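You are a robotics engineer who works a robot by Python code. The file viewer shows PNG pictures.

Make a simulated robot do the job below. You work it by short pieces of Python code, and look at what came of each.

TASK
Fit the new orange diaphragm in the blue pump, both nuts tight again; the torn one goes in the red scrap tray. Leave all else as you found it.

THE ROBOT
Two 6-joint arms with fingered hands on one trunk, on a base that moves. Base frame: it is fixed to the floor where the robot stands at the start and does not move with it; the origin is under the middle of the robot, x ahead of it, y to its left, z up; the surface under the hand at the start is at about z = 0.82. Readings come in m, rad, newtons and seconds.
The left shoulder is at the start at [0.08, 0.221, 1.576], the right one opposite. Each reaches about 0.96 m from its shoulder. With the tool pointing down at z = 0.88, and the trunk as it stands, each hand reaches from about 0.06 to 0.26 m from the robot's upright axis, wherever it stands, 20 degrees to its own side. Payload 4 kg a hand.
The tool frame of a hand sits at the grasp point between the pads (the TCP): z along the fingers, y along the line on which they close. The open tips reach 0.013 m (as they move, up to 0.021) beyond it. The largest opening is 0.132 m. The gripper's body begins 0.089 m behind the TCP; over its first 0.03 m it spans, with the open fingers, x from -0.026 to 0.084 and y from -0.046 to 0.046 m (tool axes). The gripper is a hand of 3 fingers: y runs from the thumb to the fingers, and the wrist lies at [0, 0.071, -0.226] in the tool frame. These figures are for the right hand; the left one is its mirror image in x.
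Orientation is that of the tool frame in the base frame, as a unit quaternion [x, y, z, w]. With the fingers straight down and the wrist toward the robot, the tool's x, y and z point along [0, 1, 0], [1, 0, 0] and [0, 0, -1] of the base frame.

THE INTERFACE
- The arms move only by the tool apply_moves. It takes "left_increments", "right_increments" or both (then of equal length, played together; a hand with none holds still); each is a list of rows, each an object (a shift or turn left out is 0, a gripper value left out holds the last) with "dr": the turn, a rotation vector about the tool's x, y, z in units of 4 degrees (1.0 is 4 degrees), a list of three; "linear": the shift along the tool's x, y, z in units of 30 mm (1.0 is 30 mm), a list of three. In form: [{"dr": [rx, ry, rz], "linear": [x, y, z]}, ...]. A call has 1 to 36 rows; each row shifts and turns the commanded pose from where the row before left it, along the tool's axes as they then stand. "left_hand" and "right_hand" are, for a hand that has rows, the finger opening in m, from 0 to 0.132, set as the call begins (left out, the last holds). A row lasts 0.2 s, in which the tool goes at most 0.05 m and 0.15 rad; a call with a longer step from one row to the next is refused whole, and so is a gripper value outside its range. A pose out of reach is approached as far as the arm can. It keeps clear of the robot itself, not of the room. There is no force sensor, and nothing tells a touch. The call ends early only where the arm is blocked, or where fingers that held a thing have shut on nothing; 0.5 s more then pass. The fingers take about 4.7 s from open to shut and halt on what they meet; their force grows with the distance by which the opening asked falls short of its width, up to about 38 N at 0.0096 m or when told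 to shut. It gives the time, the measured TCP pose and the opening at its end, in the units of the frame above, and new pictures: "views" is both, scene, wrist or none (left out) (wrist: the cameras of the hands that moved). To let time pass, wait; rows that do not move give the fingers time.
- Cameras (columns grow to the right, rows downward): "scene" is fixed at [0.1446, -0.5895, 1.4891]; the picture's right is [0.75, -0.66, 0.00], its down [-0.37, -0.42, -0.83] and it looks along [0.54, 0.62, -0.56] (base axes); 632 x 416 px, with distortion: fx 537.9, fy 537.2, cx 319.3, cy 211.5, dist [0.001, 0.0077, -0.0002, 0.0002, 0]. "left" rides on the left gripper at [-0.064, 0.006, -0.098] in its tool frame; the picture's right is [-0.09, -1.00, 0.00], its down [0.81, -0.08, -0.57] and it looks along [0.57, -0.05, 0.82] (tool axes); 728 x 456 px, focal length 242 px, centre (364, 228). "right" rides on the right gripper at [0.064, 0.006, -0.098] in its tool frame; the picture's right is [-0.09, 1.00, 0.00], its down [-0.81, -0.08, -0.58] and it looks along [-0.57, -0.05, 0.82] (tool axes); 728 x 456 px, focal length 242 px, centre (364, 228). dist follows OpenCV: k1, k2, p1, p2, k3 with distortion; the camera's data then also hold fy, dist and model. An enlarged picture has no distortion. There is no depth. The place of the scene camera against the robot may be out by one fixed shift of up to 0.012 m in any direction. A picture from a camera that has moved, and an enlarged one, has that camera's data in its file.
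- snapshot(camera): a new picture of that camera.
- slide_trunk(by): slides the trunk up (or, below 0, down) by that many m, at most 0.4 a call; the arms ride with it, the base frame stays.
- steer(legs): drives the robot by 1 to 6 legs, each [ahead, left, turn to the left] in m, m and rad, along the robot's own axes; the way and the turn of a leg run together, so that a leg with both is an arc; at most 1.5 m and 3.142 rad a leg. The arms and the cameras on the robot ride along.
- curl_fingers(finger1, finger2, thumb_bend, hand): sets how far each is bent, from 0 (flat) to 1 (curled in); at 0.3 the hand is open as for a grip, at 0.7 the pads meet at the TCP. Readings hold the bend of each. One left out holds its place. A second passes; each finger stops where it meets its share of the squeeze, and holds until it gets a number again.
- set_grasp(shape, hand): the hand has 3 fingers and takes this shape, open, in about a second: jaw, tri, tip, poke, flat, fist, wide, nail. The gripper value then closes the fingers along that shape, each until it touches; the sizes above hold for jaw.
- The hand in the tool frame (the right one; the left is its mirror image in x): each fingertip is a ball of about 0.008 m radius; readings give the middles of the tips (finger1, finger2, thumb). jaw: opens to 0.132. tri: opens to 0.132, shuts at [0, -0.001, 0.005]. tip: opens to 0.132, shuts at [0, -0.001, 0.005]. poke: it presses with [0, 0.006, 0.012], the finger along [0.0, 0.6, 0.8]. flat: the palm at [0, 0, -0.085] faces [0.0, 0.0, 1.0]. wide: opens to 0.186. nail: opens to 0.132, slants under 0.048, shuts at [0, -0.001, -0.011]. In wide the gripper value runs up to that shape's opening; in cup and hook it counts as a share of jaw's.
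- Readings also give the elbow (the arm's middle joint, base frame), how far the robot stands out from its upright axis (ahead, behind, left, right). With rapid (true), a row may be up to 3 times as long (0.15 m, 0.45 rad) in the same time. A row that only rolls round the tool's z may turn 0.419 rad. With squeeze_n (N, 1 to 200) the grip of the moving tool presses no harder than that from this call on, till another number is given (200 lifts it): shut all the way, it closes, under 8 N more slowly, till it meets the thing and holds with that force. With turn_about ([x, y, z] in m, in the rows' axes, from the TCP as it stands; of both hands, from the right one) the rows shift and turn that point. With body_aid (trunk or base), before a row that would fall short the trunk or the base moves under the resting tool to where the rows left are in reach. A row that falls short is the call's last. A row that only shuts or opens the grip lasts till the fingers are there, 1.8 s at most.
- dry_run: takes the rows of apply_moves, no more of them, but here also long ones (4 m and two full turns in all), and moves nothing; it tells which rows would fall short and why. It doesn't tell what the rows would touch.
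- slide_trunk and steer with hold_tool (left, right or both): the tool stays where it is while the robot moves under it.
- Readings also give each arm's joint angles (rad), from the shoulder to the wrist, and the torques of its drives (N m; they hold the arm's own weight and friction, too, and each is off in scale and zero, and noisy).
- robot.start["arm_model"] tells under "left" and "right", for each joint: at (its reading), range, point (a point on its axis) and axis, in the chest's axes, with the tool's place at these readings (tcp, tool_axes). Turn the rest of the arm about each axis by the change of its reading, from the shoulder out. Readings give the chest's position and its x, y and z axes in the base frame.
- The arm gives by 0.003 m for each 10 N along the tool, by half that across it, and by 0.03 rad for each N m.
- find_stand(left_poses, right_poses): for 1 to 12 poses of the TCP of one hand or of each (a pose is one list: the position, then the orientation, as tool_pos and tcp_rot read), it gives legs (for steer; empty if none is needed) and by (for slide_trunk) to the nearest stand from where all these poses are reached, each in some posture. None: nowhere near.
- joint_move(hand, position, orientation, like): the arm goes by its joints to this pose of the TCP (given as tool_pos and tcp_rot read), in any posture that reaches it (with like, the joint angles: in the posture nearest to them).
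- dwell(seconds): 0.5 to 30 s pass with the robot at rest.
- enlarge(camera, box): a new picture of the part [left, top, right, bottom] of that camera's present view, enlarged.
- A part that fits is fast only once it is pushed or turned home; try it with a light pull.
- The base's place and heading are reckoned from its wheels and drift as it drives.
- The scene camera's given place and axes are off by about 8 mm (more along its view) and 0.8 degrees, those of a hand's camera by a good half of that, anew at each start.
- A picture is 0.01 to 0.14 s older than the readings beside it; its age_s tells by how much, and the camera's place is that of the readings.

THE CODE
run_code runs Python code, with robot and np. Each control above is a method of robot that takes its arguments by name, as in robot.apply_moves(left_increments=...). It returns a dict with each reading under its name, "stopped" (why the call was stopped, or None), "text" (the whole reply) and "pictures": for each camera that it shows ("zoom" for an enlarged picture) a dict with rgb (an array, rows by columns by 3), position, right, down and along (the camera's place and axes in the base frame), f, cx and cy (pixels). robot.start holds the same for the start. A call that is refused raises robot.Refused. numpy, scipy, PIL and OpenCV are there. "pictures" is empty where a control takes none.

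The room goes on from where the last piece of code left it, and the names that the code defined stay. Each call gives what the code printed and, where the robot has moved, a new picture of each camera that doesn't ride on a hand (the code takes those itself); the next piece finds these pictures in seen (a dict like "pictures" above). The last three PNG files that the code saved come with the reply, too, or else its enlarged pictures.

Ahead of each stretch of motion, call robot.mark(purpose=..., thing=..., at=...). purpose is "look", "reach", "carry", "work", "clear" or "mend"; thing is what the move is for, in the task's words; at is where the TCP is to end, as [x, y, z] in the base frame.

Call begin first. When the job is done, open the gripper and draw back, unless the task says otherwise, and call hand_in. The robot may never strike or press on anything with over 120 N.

Request:
begin()

```text
The code runs in /workdir/runs/start0.
t: 0.0
left_tool_pos: [0.4418, 0.5945, 0.9737]
left_tcp_rot: [0.707, 0.707, 0.0, 0.0]
left_grip_width: 0.1319
left_shape: jaw
left_bend: [0.3, 0.3, 0.3]
left_fingertips: [[-0.0114, 0.0747, 0.0046], [0.0121, 0.0747, 0.0055], [0.0001, -0.0749, 0.0041]]
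left_joint angles: [0.714, 0.567, 0.0, 0.883, -0.473, -1.969, -0.782]
left_joint torques: [0.42, 20.66, -0.56, 7.89, -0.45, -0.41, -0.05]
left_elbow: [0.2537, 0.3761, 1.2787]
right_tool_pos: [0.604, -0.313, 0.9743]
right_tcp_rot: [0.707, 0.707, -0.001, 0.0]
right_grip_width: 0.132
right_shape: jaw
right_bend: [0.3, 0.3, 0.3]
right_fingertips: [[0.0114, 0.0737, 0.0053], [-0.0117, 0.0735, 0.0047], [0.0001, -0.0756, 0.0037]]
right_joint angles: [0.155, 0.717, 0.0, 0.616, -0.11, -2.021, -0.169]
right_joint torques: [0.62, 18.99, -1.91, 6.16, -0.51, -0.54, 0.09]
right_elbow: [0.3492, -0.2644, 1.3208]
trunk travel left (down, up): [-0.828, 0.012]
robot x, y, heading: [-0.0014, -0.0003, -0.002]
stands out: [0.734, 0.29, 0.649, 0.358]
chest position: [0.0054, 0.001, 1.5759]
chest axes: [[1.0, 0.0, -0.0031], [0.0, 1.0, -0.0007], [0.0031, 0.0007, 1.0]]
at 0 s; pictures: scene
```

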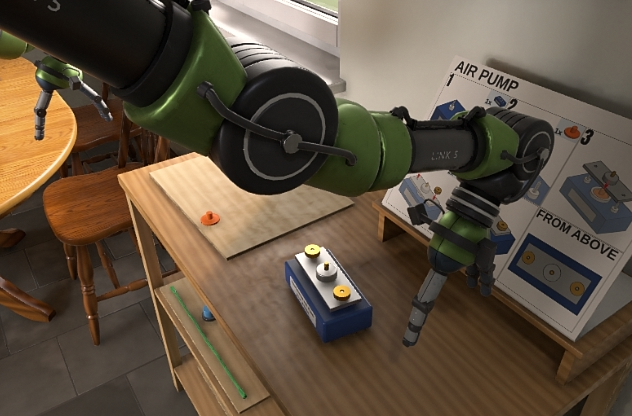

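```python
from PIL import Image
import json
def save(p,name,scale=1):
    im=Image.fromarray(np.asarray(p['rgb']).astype(np.uint8))
    if scale!=1: im=im.resize((int(im.width*scale),int(im.height*scale)),Image.LANCZOS)
    im.save(name)
print(robot.start.keys())
r=robot.snapshot(camera='right'); pr=r['pictures']; print(pr.keys())
save(pr['right'],'r.png',1.5)
l=robot.snapshot(camera='left'); save(l['pictures']['left'],'l.png',1.5)
s=robot.snapshot(camera='scene'); save(s['pictures']['scene'],'s.png',2)
for p in (pr['right'],l['pictures']['left'],s['pictures']['scene']):
    print({k:v for k,v in p.items() if k!='rgb'})
print(robot.start['arm_model'])
```

```text
dict_keys(['stopped', 'text', 't', 'left_tool_pos', 'left_tcp_rot', 'left_grip_width', 'left_shape', 'left_bend', 'left_fingertips', 'left_joint angles', 'left_joint torques', 'left_elbow', 'right_tool_pos', 'right_tcp_rot', 'right_grip_width', 'right_shape', 'right_bend', 'right_fingertips', 'right_joint angles', 'right_joint torques', 'right_elbow', 'trunk travel left (down, up)', 'robot x, y, heading', 'stands out', 'chest position', 'chest axes', 'pictures', 'arm_model'])
dict_keys(['right'])
{'position': array([ 0.6089, -0.2496,  1.0704]), 'right': array([ 0.9957, -0.0932, -0.0023]), 'down': array([-0.0749, -0.8144,  0.5754]), 'along': array([-0.0555, -0.5727, -0.8179]), 'f': 242.2, 'cx': 364.0, 'cy': 228.0, 'age_s': 0.045}
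{'position': array([0.4481, 0.5293, 1.0702]), 'right': array([-0.9957, -0.093 ,  0.0016]), 'down': array([-0.0753,  0.8156,  0.5737]), 'along': array([-0.0547,  0.5711, -0.8191]), 'f': 242.2, 'cx': 364.0, 'cy': 228.0, 'age_s': 0.027}
{'position': array([ 0.1446, -0.5895,  1.4891]), 'right': array([ 0.7522, -0.6589,  0.    ]), 'down': array([-0.3716, -0.4242, -0.8258]), 'along': array([ 0.5442,  0.6212, -0.5639]), 'f': 537.9, 'cx': 319.3, 'cy': 211.5, 'fy': 537.2, 'dist': array([ 0.001 ,  0.0077, -0.0002,  0.0002,  0.    ]), 'model': 'radial', 'age_s': 0.06}
{'left': {'at': [0.71384, 0.56653, 0.0, 0.88261, -0.47264, -1.96943, -0.78208], 'range': [[-1.8675, 1.8675], [-1.15192, 2.16421], [0.0, 0.0], [0.03491, 2.56563], [-2.86234, 2.86234], [-2.00713, 2.00713], [-3.00197, 3.00197]], 'point': [[0.0747, 0.2196, 0.1041], [0.0751, 0.2197, 0.0005], [0.121, 0.2593, -0.0942], [0.2523, 0.3726, -0.2948], [0.3311, 0.4408, -0.3455], [0.5057, 0.5919, -0.373], [0.461, 0.592, -0.4269]], 'axis': [[-0.0031, -0.0007, 1.0], [0.6547, -0.7559, 0.0015], [0.0, 0.0, 0.0], [0.6547, -0.7559, 0.0015], [-0.7507, -0.65, 0.1185], [0.5426, -0.7089, -0.4506], [0.6387, -0.0003, 0.7695]], 'slides': [False, False, False, False, False, False, False], 'tcp': [0.4362, 0.5921, -0.599], 'tool_axes': [[-0.0004, 1.0, 0.0007], [1.0, 0.0004, 0.0054], [0.0054, 0.0007, -1.0]]}, 'right': {'at': [0.15603, 0.71681, 0.0, 0.61697, -0.11083, -2.02161, -0.1686], 'range': [[-1.8675, 1.8675], [-1.15192, 2.16421], [0.0, 0.0], [0.03491, 2.56563], [-2.86234, 2.86234], [-2.00713, 2.00713], [-3.00197, 3.00197]], 'point': [[0.0747, -0.2221, 0.1038], [0.0751, -0.222, 0.0002], [0.1483, -0.2334, -0.0844], [0.3475, -0.2645, -0.2567], [0.444, -0.2796, -0.3191], [0.6675, -0.3147, -0.373], [0.6227, -0.3146, -0.4269]], 'axis': [[0.0031, 0.0007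, -1.0], [-0.1553, -0.9879, -0.0012], [0.0, 0.0, 0.0], [-0.1553, -0.9879, -0.0012], [0.961, -0.1508, -0.232], [-0.1291, -0.9859, 0.1063], [-0.6389, 0.0007, -0.7692]], 'slides': [False, False, False, False, False, False, False], 'tcp': [0.5979, -0.3145, -0.599], 'tool_axes': [[0.0, 1.0, 0.0009], [1.0, 0.0, 0.005], [0.005, 0.0009, -1.0]]}}
at 0 s; pictures: r.png, l.png, s.png
```

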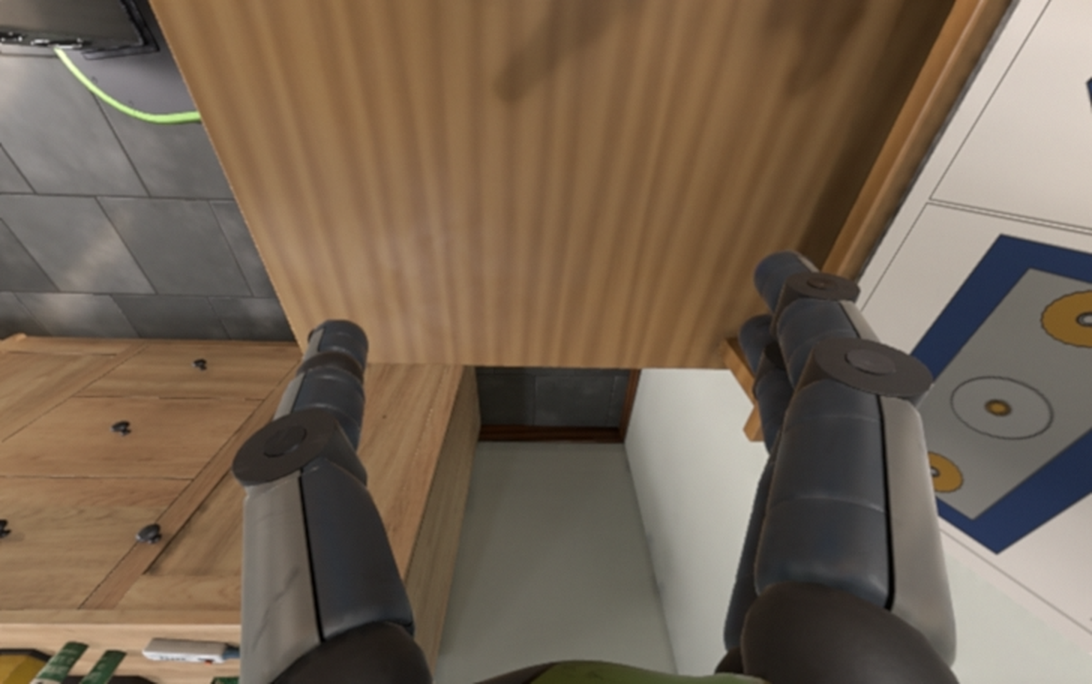

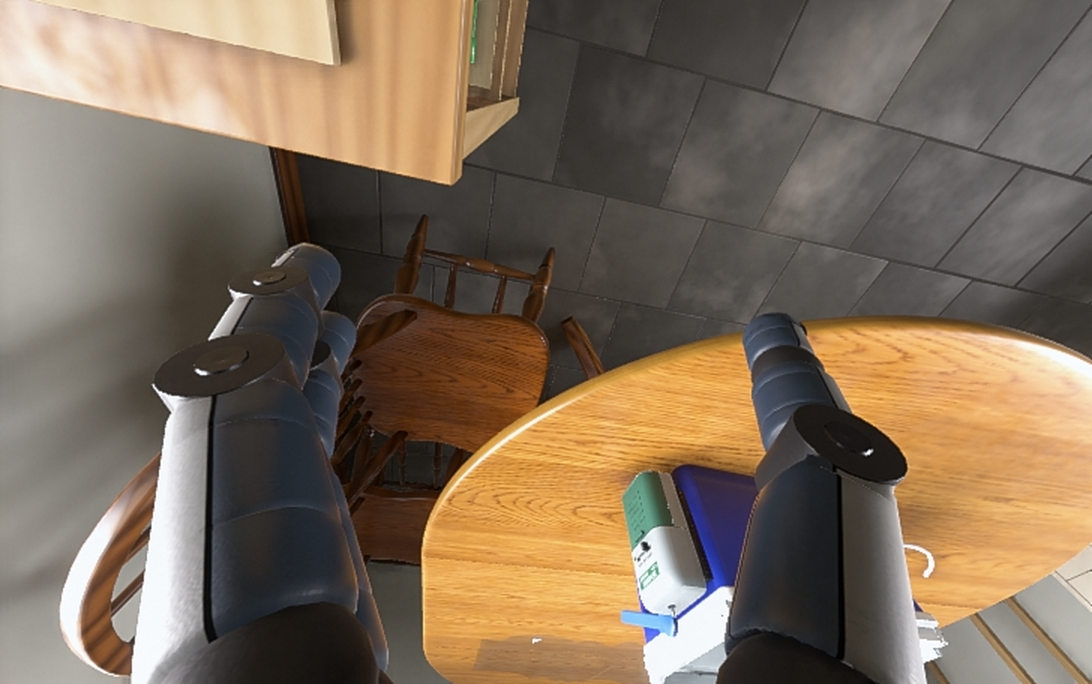

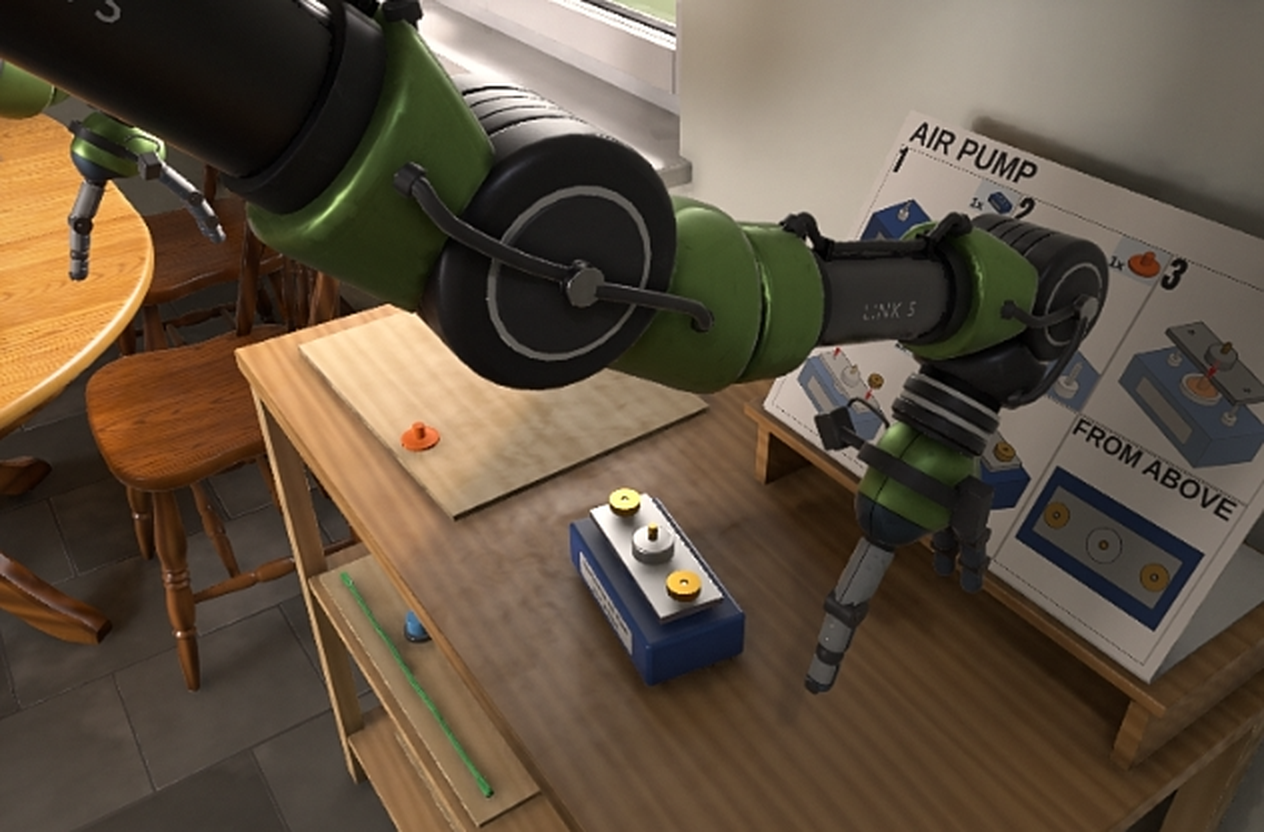

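```python
def zoom(cam,box,name):
    z=robot.enlarge(camera=cam,box=box)['pictures']['zoom']; save(z,name); return z
z1=zoom('scene',[270,230,390,350],'z1.png')
z2=zoom('scene',[380,40,632,350],'z2.png')
z3=zoom('scene',[170,185,260,250],'z3.png')
for z in (z1,z2,z3): print(z['rgb'].shape,{k:v for k,v in z.items() if k!='rgb'})
```

```text
(415, 632, 3) {'position': array([ 0.1446, -0.5895,  1.4891]), 'right': array([ 0.7522, -0.6589,  0.    ]), 'down': array([-0.3716, -0.4242, -0.8258]), 'along': array([ 0.5442,  0.6212, -0.5639]), 'f': 1857.3, 'cx': 279.0, 'cy': -64.0, 'age_s': 0.06}
(415, 632, 3) {'position': array([ 0.1446, -0.5895,  1.4891]), 'right': array([ 0.7522, -0.6589,  0.    ]), 'down': array([-0.3716, -0.4242, -0.8258]), 'along': array([ 0.5442,  0.6212, -0.5639]), 'f': 719.3, 'cx': 200.2, 'cy': 229.4, 'age_s': 0.06}
(415, 632, 3) {'position': array([ 0.1446, -0.5895,  1.4891]), 'right': array([ 0.7522, -0.6589,  0.    ]), 'down': array([-0.3716, -0.4242, -0.8258]), 'along': array([ 0.5442,  0.6212, -0.5639]), 'f': 3430.7, 'cx': 980.9, 'cy': 168.9, 'age_s': 0.06}
at 0 s; pictures: z1.png, z2.png, z3.png
```

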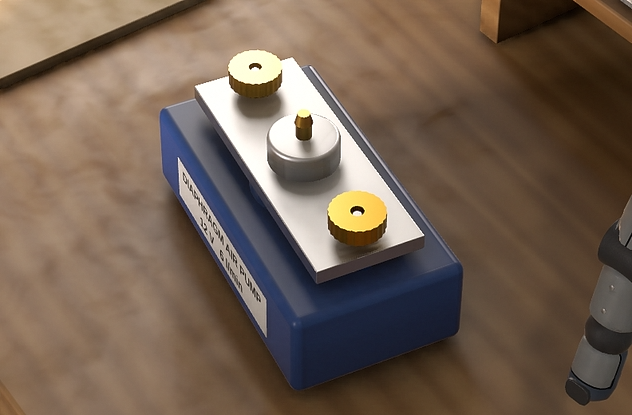

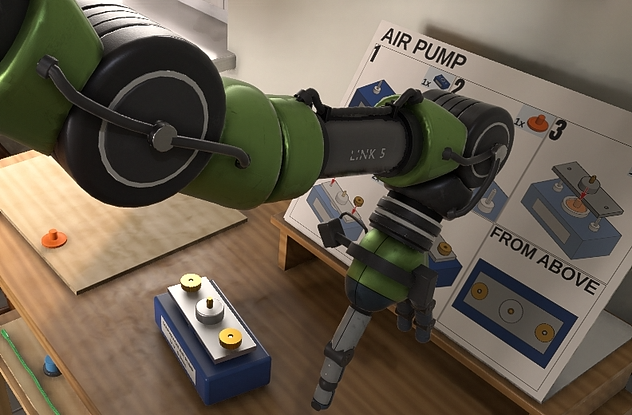

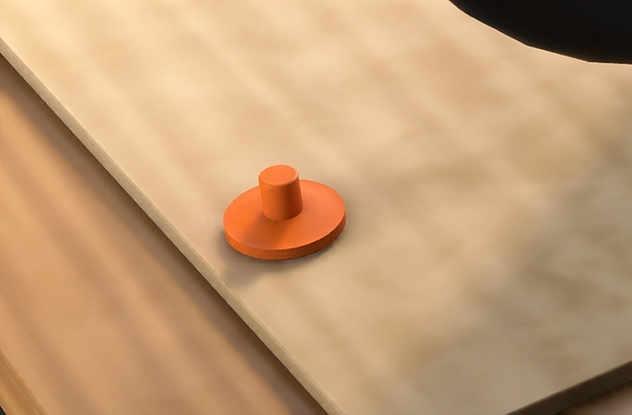

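```python
from scipy.spatial.transform import Rotation as R
def ray(p,u,v):
    d=np.array(p['along'])+np.array(p['right'])*(u-p['cx'])/p['f']+np.array(p['down'])*(v-p['cy'])/p.get('fy',p['f'])
    return np.array(p['position']),d/np.linalg.norm(d)
def onz(p,u,v,z):
    o,d=ray(p,u,v); return o+d*(z-o[2])/d[2]
def proj(p,X):
    d=np.array(X)-p['position']; a=d@p['along']
    return np.array([p['cx']+p['f']*(d@p['right'])/a,p['cy']+p.get('fy',p['f'])*(d@p['down'])/a])
np.set_printoptions(precision=4,suppress=True)
print('pump bottom corners',onz(z1,295,391,.82),onz(z1,459,333,.82),onz(z1,163,180,.82))
for z in (.86,.865,.87,.875): print(z,'top',onz(z1,297,322,z),onz(z1,463,264,z),onz(z1,160,108,z),onz(z1,310,64,z))
for z in (.885,.89,.895,.9): print(z,'nuts',onz(z1,357,209,z),onz(z1,255,66,z))
print('dia',onz(z3,285,215,.835))
za=zoom('scene',[525,125,632,245],'z1.png')
zb=zoom('scene',[385,160,460,240],'z2.png')
zc=zoom('scene',[290,235,365,315],'z3.png')
```

```text
pump bottom corners [ 0.546  -0.1427  0.82  ] [ 0.6305 -0.1678  0.82  ] [0.5908 0.0142 0.82  ]
0.86 top [ 0.5502 -0.139   0.86  ] [ 0.6349 -0.1631  0.86  ] [0.5981 0.0236 0.86  ] [ 0.6828 -0.0008  0.86  ]
0.865 top [ 0.547  -0.1426  0.865 ] [ 0.631  -0.1665  0.865 ] [0.5945 0.0188 0.865 ] [ 0.6786 -0.0055  0.865 ]
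0.87 top [ 0.5438 -0.1462  0.87  ] [ 0.6271 -0.1699  0.87  ] [0.5909 0.0139 0.87  ] [ 0.6743 -0.0101  0.87  ]
0.875 top [ 0.5406 -0.1498  0.875 ] [ 0.6232 -0.1733  0.875 ] [0.5873 0.009  0.875 ] [ 0.67   -0.0148  0.875 ]
0.885 nuts [ 0.604  -0.1212  0.885 ] [ 0.6387 -0.0065  0.885 ]
0.89 nuts [ 0.6002 -0.1251  0.89  ] [ 0.6346 -0.0113  0.89  ]
0.895 nuts [ 0.5964 -0.129   0.895 ] [ 0.6305 -0.0161  0.895 ]
0.9 nuts [ 0.5926 -0.1329  0.9   ] [ 0.6264 -0.0209  0.9   ]
dia [0.5844 0.2627 0.835 ]
at 0 s; pictures: z1.png, z2.png, z3.png
```

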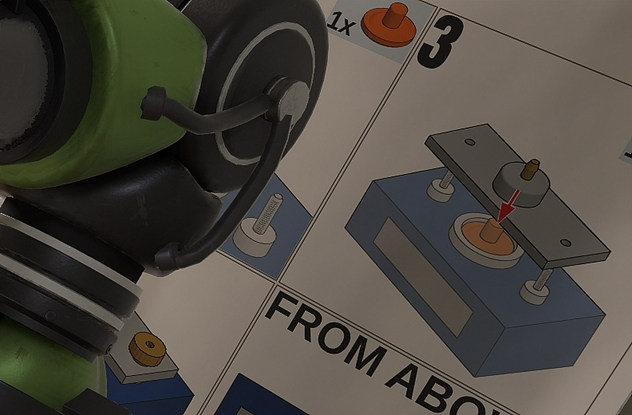

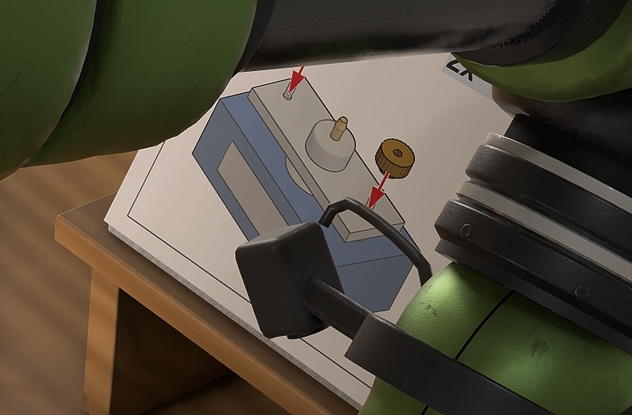

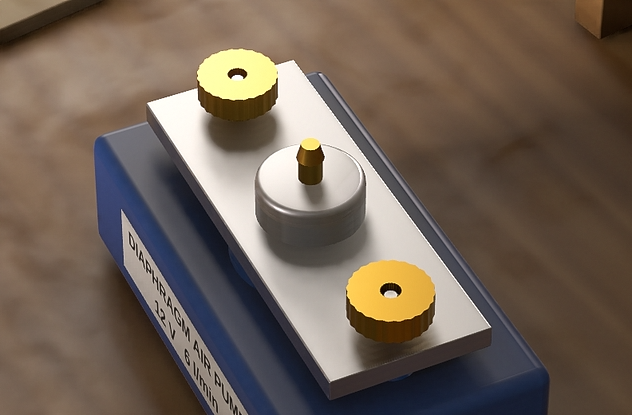

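```python
from scipy.optimize import least_squares
from scipy.spatial.transform import Slerp
R0=np.array([[0,1,0],[1,0,0],[0,0,-1.]]).T
def Ry(deg): return R.from_euler('z',deg,degrees=True).as_matrix()@R0
def pose(r,h): return np.array(r[h+'_tool_pos']),R.from_quat(r[h+'_tcp_rot']).as_matrix()
def yawof(M): return np.degrees(np.arctan2(M[1,1],M[0,1]))
AM=robot.start['arm_model']
def fk(h,q,r=None,full=False):
    r=r or robot.start
    m=AM[h]; Rm=np.eye(3); t=np.zeros(3); pts=[]
    for i in range(7):
        a=np.array(m['axis'][i]); c=np.array(m['point'][i])
        pts.append(Rm@c+t)
        if np.linalg.norm(a)<.5: continue
        Q=R.from_rotvec(a/np.linalg.norm(a)*(q[i]-m['at'][i])).as_matrix()
        t=t+Rm@(c-Q@c); Rm=Rm@Q
    C=np.array(r['chest axes']).T; cp=np.array(r['chest position'])
    p=cp+C@(Rm@np.array(m['tcp'])+t); M=C@Rm@np.array(m['tool_axes']).T
    if full: return p,M,[cp+C@x for x in pts]
    return p,M
IDX=[0,1,3,4,5,6]
def ik(h,p,M,q0,r=None):
    def f(x):
        q=np.zeros(7); q[IDX]=x; a,B=fk(h,q,r)
        return np.r_[a-p,0.3*R.from_matrix(B@M.T).as_rotvec()]
    s=least_squares(f,np.array(q0)[IDX]); q=np.zeros(7); q[IDX]=s.x
    rg=np.array(AM[h]['range']); mg=min(np.min((q-rg[:,0])[IDX]),np.min((rg[:,1]-q)[IDX]))
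    return q,np.linalg.norm(s.fun),mg
print(fk('right',robot.start['right_joint angles']))
for P in ([.594,-.131,.895],[.628,-.019,.895]):
  for sg in (1,-1):
    q=np.array(robot.start['right_joint angles'])
    for y in range(0,211,15):
        q,e,mg=ik('right',np.array(P),Ry(sg*y),q)
        if y%30==0: print(P,sg*y,q.round(2),round(e,4),round(mg,2),fk('right',q,full=True)[2][3].round(2))
d=robot.dry_run(right_increments=[{'linear':[6,0,1],'dr':[0,0,10]},{'dr':[0,0,25]}])
print(d['text'])
```

```text
(array([ 0.6015, -0.3131,  0.9751]), array([[-0.0012,  1.    ,  0.0019],
       [ 1.    ,  0.0012,  0.0013],
       [ 0.0013,  0.0019, -1.    ]]))
[0.594, -0.131, 0.895] 0 [-0.15  0.81  0.    0.21  0.1  -1.67  0.13] 0.0203 0.18 [ 0.37 -0.18  1.34]
[0.594, -0.131, 0.895] 30 [-0.21  0.81  0.    0.21 -0.2  -1.65 -0.26] 0.0185 0.18 [ 0.37 -0.16  1.34]
[0.594, -0.131, 0.895] 60 [-0.27  0.79  0.    0.21 -0.47 -1.53 -0.63] 0.0065 0.18 [ 0.36 -0.14  1.34]
[0.594, -0.131, 0.895] 90 [-0.3   0.97  0.   -0.21 -0.74 -1.13 -0.81] 0.0 -0.25 [ 0.4  -0.12  1.4 ]
[0.594, -0.131, 0.895] 120 [-0.31  1.07  0.   -0.49 -1.12 -0.77 -0.87] 0.0 -0.52 [ 0.41 -0.12  1.43]
[0.594, -0.131, 0.895] 150 [-0.27  1.11  0.   -0.66 -1.72 -0.48 -0.74] 0.0 -0.69 [ 0.42 -0.13  1.44]
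[0.594, -0.131, 0.895] 180 [-0.2   1.13  0.   -0.74 -2.72 -0.32 -0.25] 0.0 -0.77 [ 0.43 -0.15  1.45]
[0.594, -0.131, 0.895] 210 [-0.12  1.13  0.   -0.72 -3.95 -0.36  0.46] 0.0 -1.09 [ 0.43 -0.18  1.45]
[0.594, -0.131, 0.895] 0 [-0.15  0.81  0.    0.21  0.1  -1.67  0.13] 0.0203 0.18 [ 0.37 -0.18  1.34]
[0.594, -0.131, 0.895] -30 [-0.1   0.8   0.    0.21  0.38 -1.59  0.51] 0.0117 0.18 [ 0.37 -0.19  1.34]
[0.594, -0.131, 0.895] -60 [-0.05  0.64  0.    0.49  0.61 -1.51  0.94] 0.0 0.46 [ 0.34 -0.21  1.3 ]
[0.594, -0.131, 0.895] -90 [-0.04  0.45  0.    0.83  0.72 -1.33  1.41] 0.0 0.68 [ 0.28 -0.21  1.25]
[0.594, -0.131, 0.895] -120 [-0.06  0.32  0.    1.03  0.67 -1.03  1.89] 0.0 0.97 [ 0.23 -0.21  1.23]
[0.594, -0.131, 0.895] -150 [-0.12  0.24  0.    1.14  0.37 -0.76  2.55] 0.0 0.45 [ 0.21 -0.21  1.22]
[0.594, -0.131, 0.895] -180 [-0.2   0.23  0.    1.16 -0.2  -0.71  3.45] 0.0 -0.44 [ 0.2  -0.2   1.22]
[0.594, -0.131, 0.895] -210 [-0.27  0.29  0.    1.08 -0.61 -0.93  4.2 ] 0.0 -1.19 [ 0.22 -0.18  1.23]
[0.628, -0.019, 0.895] 0 [-0.32  0.85  0.    0.21  0.2  -1.61  0.27] 0.0589 0.18 [ 0.37 -0.13  1.36]
[0.628, -0.019, 0.895] 30 [-0.37  0.85  0.    0.21 -0.1  -1.63 -0.13] 0.0608 0.18 [ 0.37 -0.11  1.36]
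[0.628, -0.019, 0.895] 60 [-0.42  0.84  0.    0.21 -0.38 -1.54 -0.52] 0.052 0.18 [ 0.36 -0.1   1.35]
[0.628, -0.019, 0.895] 90 [-0.46  0.82  0.    0.21 -0.62 -1.36 -0.87] 0.0343 0.18 [ 0.35 -0.09  1.35]
[0.628, -0.019, 0.895] 120 [-0.47  0.8   0.    0.21 -0.8  -1.1  -1.21] 0.0111 0.18 [ 0.34 -0.09  1.34]
[0.628, -0.019, 0.895] 150 [-0.45  0.58  0.    0.6  -0.75 -0.9  -1.77] 0.0 0.57 [ 0.29 -0.12  1.28]
[0.628, -0.019, 0.895] 180 [-0.4   0.47  0.    0.81 -0.42 -0.66 -2.49] 0.0 0.52 [ 0.27 -0.14  1.26]
[0.628, -0.019, 0.895] 210 [-0.33  0.45  0.    0.83  0.22 -0.6  -3.47] 0.0 -0.47 [ 0.27 -0.16  1.25]
[0.628, -0.019, 0.895] 0 [-0.32  0.85  0.    0.21  0.2  -1.61  0.27] 0.0589 0.18 [ 0.37 -0.13  1.36]
[0.628, -0.019, 0.895] -30 [-0.27  0.83  0.    0.21  0.47 -1.49  0.64] 0.0467 0.18 [ 0.37 -0.14  1.35]
[0.628, -0.019, 0.895] -60 [-0.24  0.81  0.    0.21  0.69 -1.28  0.99] 0.0266 0.18 [ 0.37 -0.15  1.35]
[0.628, -0.019, 0.895] -90 [-0.24  0.79  0.    0.21  0.84 -1.    1.33] 0.0027 0.18 [ 0.37 -0.15  1.34]
[0.628, -0.019, 0.895] -120 [-0.27  0.53  0.    0.7   0.67 -0.81  1.99] 0.0 0.66 [ 0.29 -0.16  1.27]
[0.628, -0.019, 0.895] -150 [-0.33  0.45  0.    0.83  0.22 -0.6   2.81] 0.0 0.19 [ 0.27 -0.16  1.25]
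[0.628, -0.019, 0.895] -180 [-0.4   0.47  0.    0.81 -0.42 -0.66  3.8 ] 0.0 -0.8 [ 0.27 -0.14  1.26]
[0.628, -0.019, 0.895] -210 [-0.45  0.58  0.    0.6  -0.75 -0.9   4.51] 0.0 -1.51 [ 0.29 -0.12  1.28]
every row is in reach
right fingertips at the last pose, as now bent (base frame): [[0.553, -0.19, 0.94], [0.538, -0.172, 0.94], [0.66, -0.085, 0.941]]
at 0 s; pictures: scene
```

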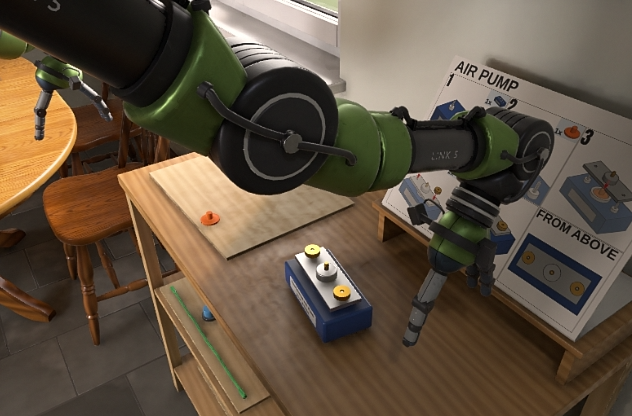

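```python
def fake(dx=0,dy=0,dz=0,r=None):
    r=r or robot.start
    return {'chest axes':r['chest axes'],'chest position':np.array(r['chest position'])+[dx,dy,dz]}
def yawrange(h,P,r,step=10):
    out=[];mm=[9,9]
    for sg in (-1,1):
        q=np.array([0,0.6,0,0.8,0,-1.8,0]); last=None
        for y in range(0,211,step):
            q,e,mg=ik(h,np.array(P),Ry(sg*y),q,r)
            if e>1e-3 or mg<0.02 or q[3]<0.25: break
            last=sg*y; mm=[min(mm[0],q[3]),min(mm[1],q[5])]
        out.append(last)
    return out,np.round(mm,2)
for dx in (0,0.08):
  for dz in (0,-.03,-.05,-.07,-.09,-.11,-.14):
    r=fake(dx,0,dz)
    print(dx,dz,[yawrange('right',P,r) for P in ([.594,-.131,.895],[.628,-.019,.895])],yawrange('left',[.628,-.019,.895],r))
S=s['pictures']['scene']
print('table front',onz(S,118,176,.82),onz(S,287,415,.82),'board',onz(S,150,173,.83),onz(S,227,258,.83),onz(S,354,202,.83))
print('riser',onz(S,383,241,.82),onz(S,562,384,.82))
```

```text
0 0 [([None, None], array([9, 9])), ([None, None], array([9, 9]))] ([None, None], array([9, 9]))
0 -0.03 [([None, None], array([9, 9])), ([None, None], array([9, 9]))] ([None, None], array([9, 9]))
0 -0.05 [([-160, 180], array([ 0.41, -1.89])), ([None, None], array([9, 9]))] ([None, None], array([9, 9]))
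0 -0.07 [([None, None], array([9, 9])), ([None, None], array([9, 9]))] ([None, None], array([9, 9]))
0 -0.09 [([None, None], array([9, 9])), ([None, None], array([9, 9]))] ([None, None], array([9, 9]))
0 -0.11 [([None, None], array([9, 9])), ([None, None], array([9, 9]))] ([None, None], array([9, 9]))
0 -0.14 [([None, None], array([9, 9])), ([None, None], array([9, 9]))] ([None, None], array([9, 9]))
0.08 0 [([-160, 180], array([ 0.84, -1.98])), ([None, None], array([9, 9]))] ([None, None], array([9, 9]))
0.08 -0.03 [([None, None], array([9, 9])), ([-150, 190], array([ 0.35, -1.84]))] ([None, None], array([9, 9]))
0.08 -0.05 [([None, None], array([9, 9])), ([-150, 190], array([ 0.6 , -1.97]))] ([-20, 140], array([ 0.29, -1.86]))
0.08 -0.07 [([None, None], array([9, 9])), ([None, None], array([9, 9]))] ([-10, 140], array([ 0.6 , -1.98]))
0.08 -0.09 [([None, None], array([9, 9])), ([None, None], array([9, 9]))] ([None, None], array([9, 9]))
0.08 -0.11 [([None, None], array([9, 9])), ([None, None], array([9, 9]))] ([None, None], array([9, 9]))
0.08 -0.14 [([None, None], array([9, 9])), ([None, None], array([9, 9]))] ([None, None], array([9, 9]))
table front [0.522  0.5873 0.82  ] [ 0.418  -0.2079  0.82  ] board [0.5809 0.5322 0.83  ] [0.5419 0.1341 0.83  ] [0.8637 0.1139 0.83  ]
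riser [ 0.8177 -0.0186  0.82  ] [ 0.7614 -0.438   0.82  ]
at 0 s; pictures: none, as the robot has not moved
```

```python
PR=pr['right']
for z in (0,.1,.2,.3): print(z,onz(PR,105,33,z),onz(PR,133,79,z),onz(PR,39,33,z),onz(PR,0,38,z))
print('table edge',onz(PR,100,0,.82),onz(PR,200,235,.82),onz(PR,485,245,.82))
PL=l['pictures']['left']
print(onz(PL,303,122,.82),onz(PL,308,0,.82),onz(PL,0,58,.82),onz(PL,0,0,.82),onz(PL,225,43,.83))
za=zoom('right',[0,0,200,125],'z1.png')
zb=zoom('left',[0,0,380,200],'z2.png')
zc=zoom('scene',[130,250,300,416],'z3.png')
print([onz(S,u,v,.83) for u,v in [(210,160),(260,195),(330,185),(380,190),(300,130)]])
for dx,dy in ((.07,.0),(.07,.04),(.07,.08)):
  for dz in (0,-.015,-.03,-.045,-.06):
    r=fake(dx,dy,dz)
    print(dx,dy,dz,[yawrange('right',P,r,15) for P in ([.594,-.131,.895],[.628,-.019,.895])])
```

```text
0 [-0.2784 -0.0967  0.    ] [-0.2688 -0.2339  0.    ] [-0.5061 -0.0754  0.    ] [-0.6537 -0.0752  0.    ]
0.1 [-0.1955 -0.111   0.1   ] [-0.1868 -0.2353  0.1   ] [-0.4019 -0.0916  0.1   ] [-0.5358 -0.0915  0.1   ]
0.2 [-0.1126 -0.1253  0.2   ] [-0.1048 -0.2368  0.2   ] [-0.2977 -0.1079  0.2   ] [-0.4178 -0.1078  0.2   ]
0.3 [-0.0297 -0.1396  0.3   ] [-0.0228 -0.2383  0.3   ] [-0.1936 -0.1242  0.3   ] [-0.2999 -0.1241  0.3   ]
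table edge [ 0.4114 -0.1951  0.82  ] [ 0.3797 -0.4165  0.82  ] [ 0.7493 -0.4671  0.82  ]
[0.5016 0.5848 0.82  ] [0.4934 0.4971 0.82  ] [0.7536 0.5576 0.82  ] [0.7261 0.5188 0.82  ] [0.5577 0.5296 0.83  ]
[array([0.7252, 0.4925, 0.83  ]), array([0.7231, 0.2756, 0.83  ]), array([0.8721, 0.203 , 0.83  ]), array([0.9441, 0.1105, 0.83  ]), array([1.0065, 0.4762, 0.83  ])]
0.07 0.0 0 [([-150, 180], array([ 0.77, -1.95])), ([None, None], array([9, 9]))]
0.07 0.0 -0.015 [([None, None], array([9, 9])), ([None, None], array([9, 9]))]
0.07 0.0 -0.03 [([None, None], array([9, 9])), ([None, None], array([9, 9]))]
0.07 0.0 -0.045 [([None, None], array([9, 9])), ([-150, 195], array([ 0.4 , -1.87]))]
0.07 0.0 -0.06 [([None, None], array([9, 9])), ([-150, 195], array([ 0.57, -1.97]))]
0.07 0.04 0 [([-165, 180], array([ 0.81, -1.97])), ([None, None], array([9, 9]))]
0.07 0.04 -0.015 [([None, None], array([9, 9])), ([None, None], array([9, 9]))]
0.07 0.04 -0.03 [([None, None], array([9, 9])), ([-150, 180], array([ 0.47, -1.88]))]
0.07 0.04 -0.045 [([None, None], array([9, 9])), ([-150, 180], array([ 0.62, -1.97]))]
0.07 0.04 -0.06 [([None, None], array([9, 9])), ([None, None], array([9, 9]))]
0.07 0.08 0 [([-165, 165], array([ 0.83, -1.98])), ([None, None], array([9, 9]))]
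0.07 0.08 -0.015 [([None, None], array([9, 9])), ([-150, 180], array([ 0.47, -1.85]))]
0.07 0.08 -0.03 [([None, None], array([9, 9])), ([-150, 180], array([ 0.62, -1.95]))]
0.07 0.08 -0.045 [([None, None], array([9, 9])), ([None, None], array([9, 9]))]
0.07 0.08 -0.06 [([None, None], array([9, 9])), ([None, None], array([9, 9]))]
at 0 s; pictures: z1.png, z2.png, z3.png
```

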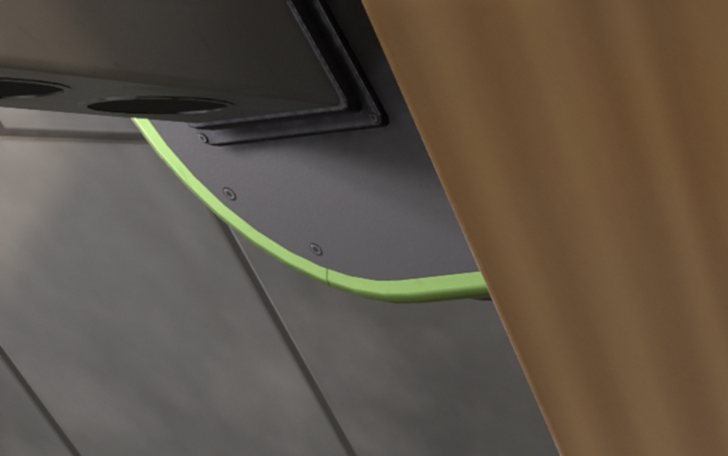

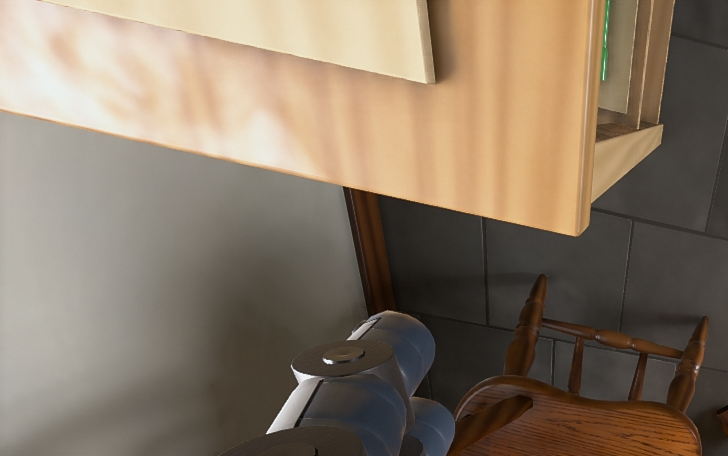

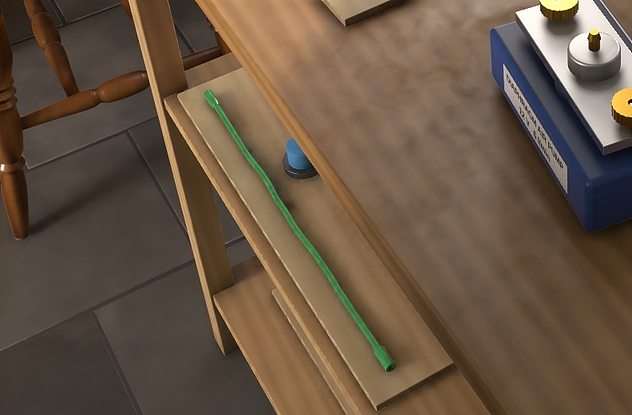

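```python
robot.mark(purpose='reach',thing='nuts of the blue pump',at=[0.664,-0.243,0.974])
cur=robot.steer(legs=[[0.06,0.07,0.0]])
print(cur['text'])
save(cur['pictures']['scene'],'s.png',2)
```

```text
t: 2.1
left_tool_pos: [0.4971, 0.6633, 0.9749]
left_tcp_rot: [0.707, 0.708, 0.0, 0.0]
left_grip_width: 0.1319
left_shape: jaw
left_bend: [0.3, 0.3, 0.3]
left_fingertips: [[-0.0114, 0.0747, 0.0046], [0.0121, 0.0747, 0.0055], [0.0001, -0.0749, 0.0041]]
left_joint angles: [0.714, 0.565, 0.0, 0.883, -0.473, -1.97, -0.782]
left_joint torques: [0.15, 21.22, -0.36, 8.24, -0.32, -0.37, -0.02]
left_elbow: [0.3139, 0.4429, 1.2793]
right_tool_pos: [0.6605, -0.2434, 0.9735]
right_tcp_rot: [0.707, 0.707, -0.001, 0.001]
right_grip_width: 0.132
right_shape: jaw
right_bend: [0.3, 0.3, 0.3]
right_fingertips: [[0.0114, 0.0737, 0.0053], [-0.0117, 0.0735, 0.0047], [0.0001, -0.0756, 0.0037]]
right_joint angles: [0.157, 0.716, 0.0, 0.616, -0.112, -2.021, -0.169]
right_joint torques: [-0.13, 18.69, -1.93, 5.91, -0.35, -0.51, 0.19]
right_elbow: [0.4076, -0.1936, 1.3183]
trunk travel left (down, up): [-0.828, 0.012]
robot x, y, heading: [0.0608, 0.0729, 0.0]
stands out: [0.732, 0.29, 0.647, 0.36]
chest position: [0.0618, 0.0686, 1.5765]
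chest axes: [[1.0, 0.0013, -0.0013], [-0.0013, 1.0, 0.0011], [0.0013, -0.0011, 1.0]]
at 2 s; pictures: scene, s.png
```

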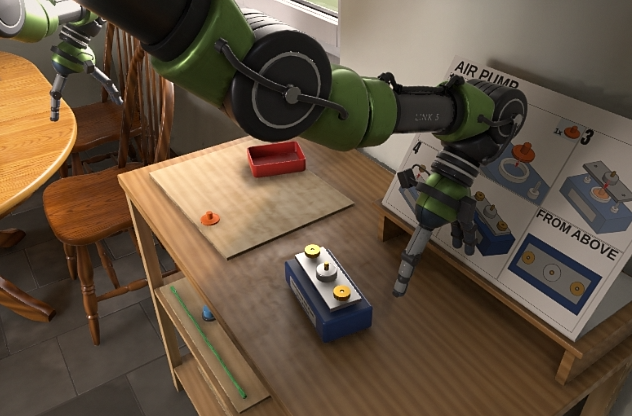

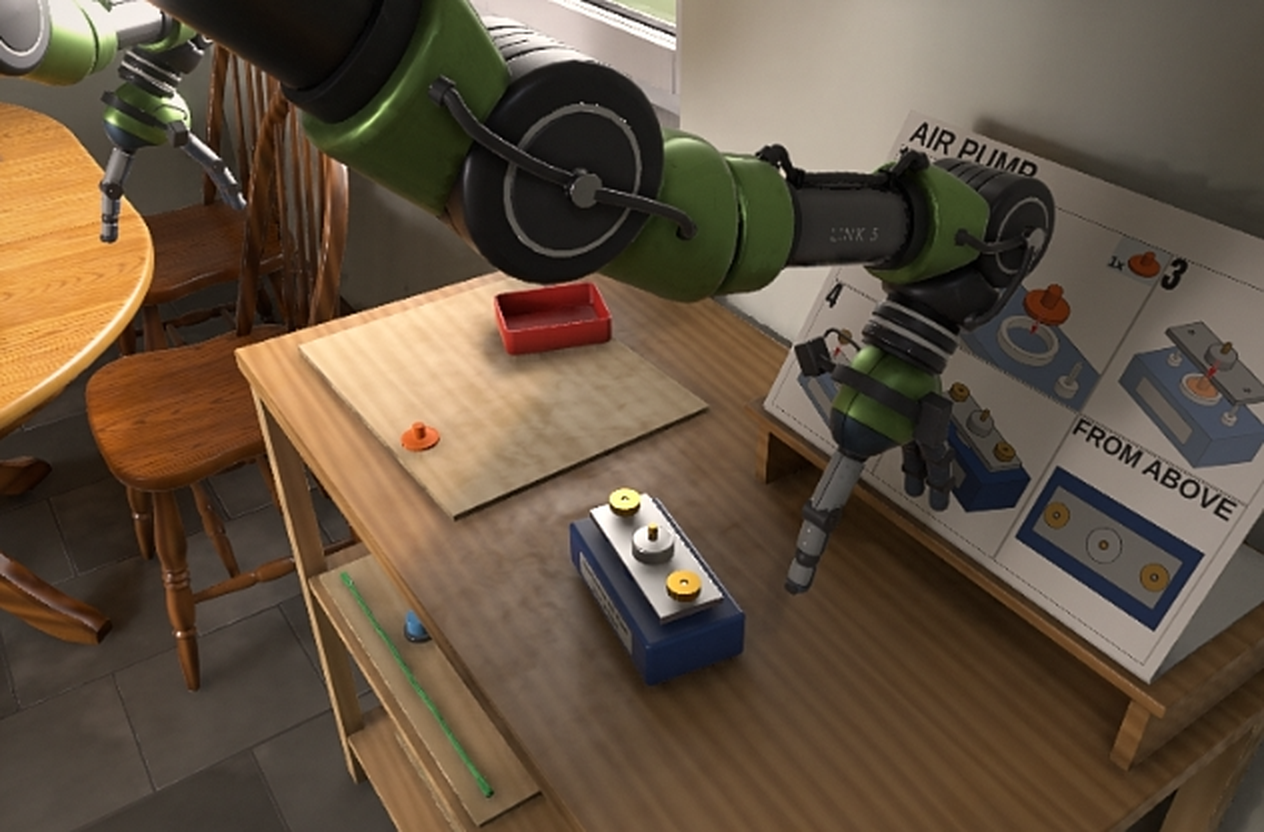

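```python
LOG=[]
def rows_for(p0,M0,wps,vmax=0.03,wmax=0.14):
    """wps: list of (pos, M[, vmax[, wmax]]); straight pieces"""
    rows=[];p=np.array(p0,float);M=M0
    for w in wps:
        p1=np.array(w[0],float);M1=w[1]; v=w[2] if len(w)>2 else vmax; om=w[3] if len(w)>3 else wmax
        rv=R.from_matrix(M.T@M1).as_rotvec()
        n=max(1,int(np.ceil(max(np.linalg.norm(p1-p)/v,np.linalg.norm(rv)/om)-1e-6)))
        dp=(p1-p)/n; dM=R.from_rotvec(rv/n).as_matrix()
        for i in range(n):
            rows.append({'linear':(M.T@dp/0.03).tolist(),'dr':(np.degrees(rv/n)/4).tolist()})
            M=M@dM
        p=p1
    return rows
def show(h,r=None):
    r=r or cur
    p,M=pose(r,h)
    print('t',r['t'],h,p,'yaw %.1f'%yawof(M),'z-axis',M[:,2].round(3),'w',r[h+'_grip_width'],'q',r[h+'_joint angles'],'chest',r['chest position'],'stop',r['stopped'])
    print('    tips',r[h+'_fingertips'],'tq',r[h+'_joint torques'])
def act(h,rows,grip=None,quiet=False,**kw):
    global cur
    a={h+'_increments':rows}
    if grip is not None: a[h+'_hand']=grip
    cur=robot.apply_moves(**a,**kw); LOG.append({k:v for k,v in cur.items() if k!='pictures'})
    if not quiet: show(h)
    return cur
def go(h,wps,grip=None,dry=False,**kw):
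    p,M=pose(cur,h); rows=rows_for(p,M,wps)
    if dry: print(len(rows),robot.dry_run(**{h+'_increments':rows})['text']); return
    return act(h,rows,grip,**kw)
def snap(cam,name=None,scale=1.5):
    p=robot.snapshot(camera=cam)['pictures'][cam]
    if name: save(p,name,scale)
    return p
go('right',[([.615,-.165,.962],Ry(-70)),([.59,-.131,.94],Ry(-150))],dry=True)
robot.mark(purpose='reach',thing='near nut',at=[0.592,-0.131,0.895])
go('right',[([.615,-.165,.962],Ry(-70))],grip=0.085)
A0=snap('right','r.png')
```

```text
19 right hand would fall short: row 1, 2, 3, 4, 5, 6, 7 (row 1: joint 5 at its end (1 is at the shoulder); short by 0.006 m and 0.07 rad; another posture of the arm reaches the last pose; with body_aid the robot looks for a place from which the rows are in reach)
right fingertips at the last pose, as now bent (base frame): [[0.532, -0.178, 0.936], [0.52, -0.157, 0.936], [0.655, -0.093, 0.937]]
t 3.0 right [ 0.6606 -0.237   0.9713] yaw -4.1 z-axis [-0.001 -0.001 -1.   ] w 0.0891 q [0.159, 0.716, 0.0, 0.611, -0.063, -2.023, -0.094] chest [0.0635, 0.0709, 1.5758] stop None
    tips [[0.0118, 0.0523, 0.0063], [-0.013, 0.0518, 0.0059], [-0.0002, -0.0517, 0.0049]] tq [0.89, 19.63, -1.28, 6.26, -0.46, -0.72, 0.01]
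at 3 s; pictures: scene, r.png
```

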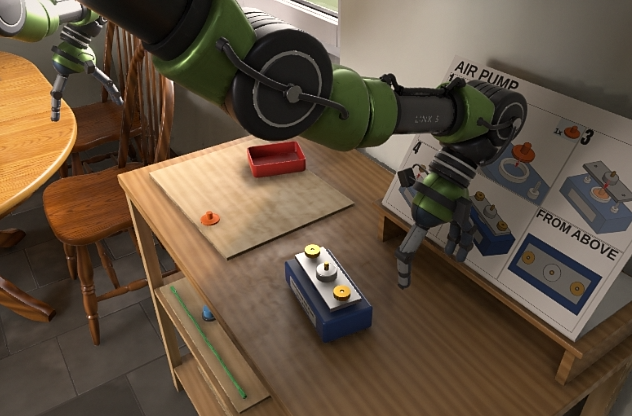

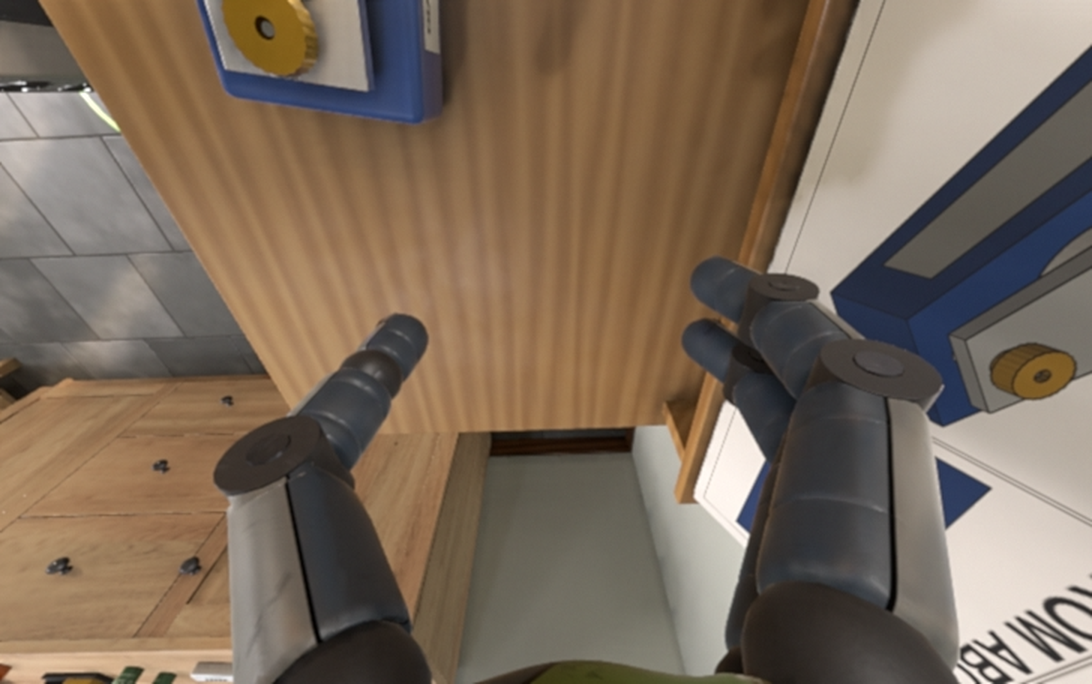

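```python
def go(h,wps,grip=None,dry=False,start=None,**kw):
    p,M=start or pose(cur,h); rows=rows_for(p,M,wps)
    t=robot.dry_run(**{h+'_increments':rows})['text']
    if dry or 'every row is in reach' not in t:
        print('DRY',len(rows),t)
        if dry: return
        raise RuntimeError('not in reach')
    return act(h,rows,grip,**kw)
A0z=zoom('right',[120,0,300,112],'z1.png')
go('right',[([.657,-.205,.955],Ry(-36)),([.622,-.16,.95],Ry(-84)),([.59,-.131,.94],Ry(-150))],dry=True)
go('right',[([.657,-.205,.955],Ry(-36)),([.622,-.16,.95],Ry(-84))],grip=0.05)
A1=snap('right','r.png')
```

```text
DRY 19 every row is in reach
right fingertips at the last pose, as now bent (base frame): [[0.55, -0.17, 0.935], [0.538, -0.149, 0.935], [0.633, -0.107, 0.936]]
t 5.6 right [ 0.6211 -0.1603  0.9507] yaw -83.8 z-axis [-0.004  0.002 -1.   ] w 0.0491 q [0.169, 0.326, 0.0, 1.196, 0.677, -1.71, 1.326] chest [0.0632, 0.0719, 1.5757] stop None
    tips [[0.0119, 0.0313, 0.0057], [-0.012, 0.0325, 0.0049], [0.0005, -0.034, 0.0041]] tq [0.38, 12.47, -1.59, 6.88, 0.05, -0.13, 0.14]
at 6 s; pictures: scene, z1.png, r.png
```

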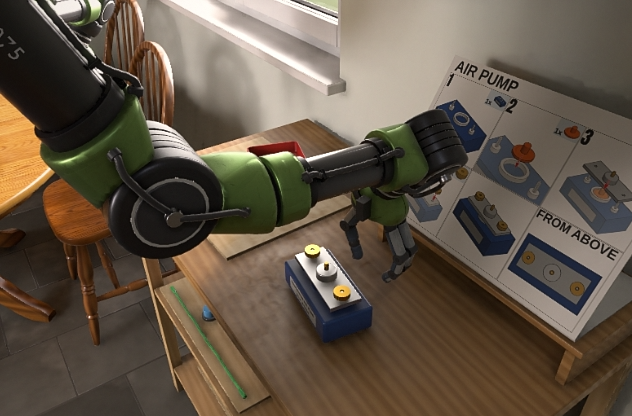

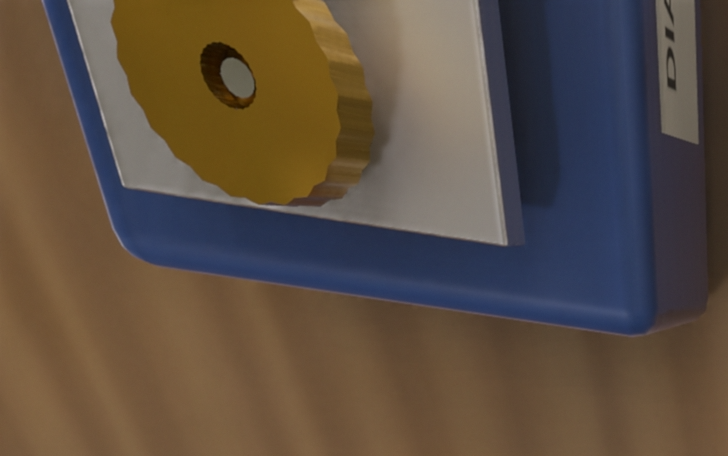

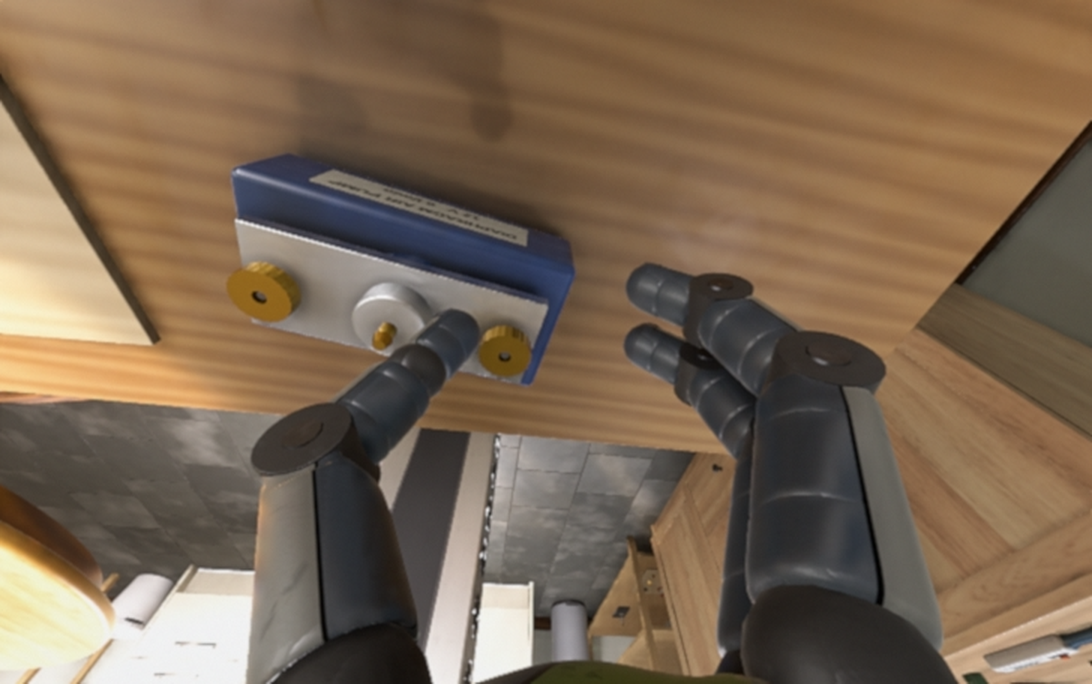

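```python
A1a=zoom('right',[276,196,398,272],'z1.png')
A1b=zoom('right',[140,150,300,250],'z2.png')
I1=zoom('scene',[395,80,600,290],'z3.png')
A1c=zoom('right',[130,90,400,260],'a1c.jpg')
F1=zoom('scene',[290,190,440,310],'f1.jpg'); F1r=cur
```

```text
at 6 s; pictures: z1.png, z2.png, z3.png
```

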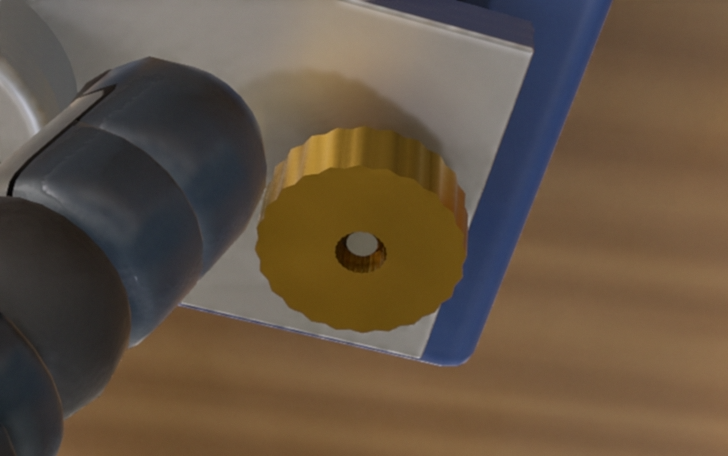

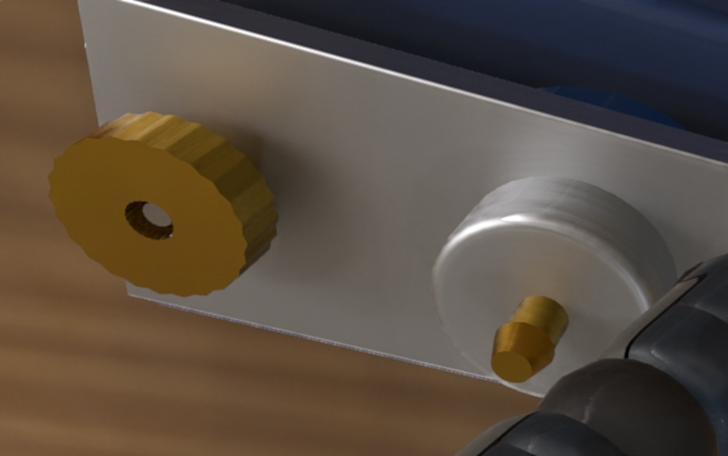

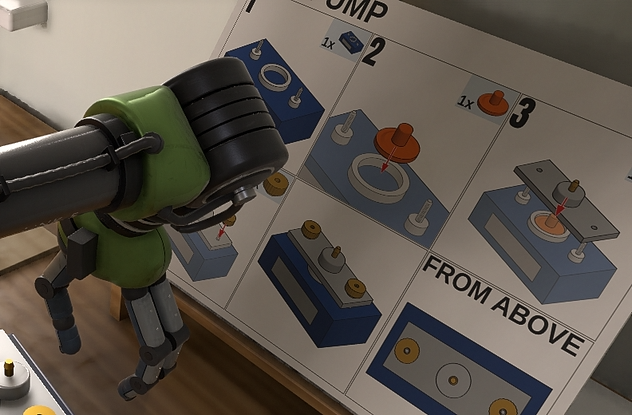

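```python
save(A1c,'z1.png',2); save(F1,'z2.png',2)
```

```text
at 6 s; pictures: z1.png, z2.png
```

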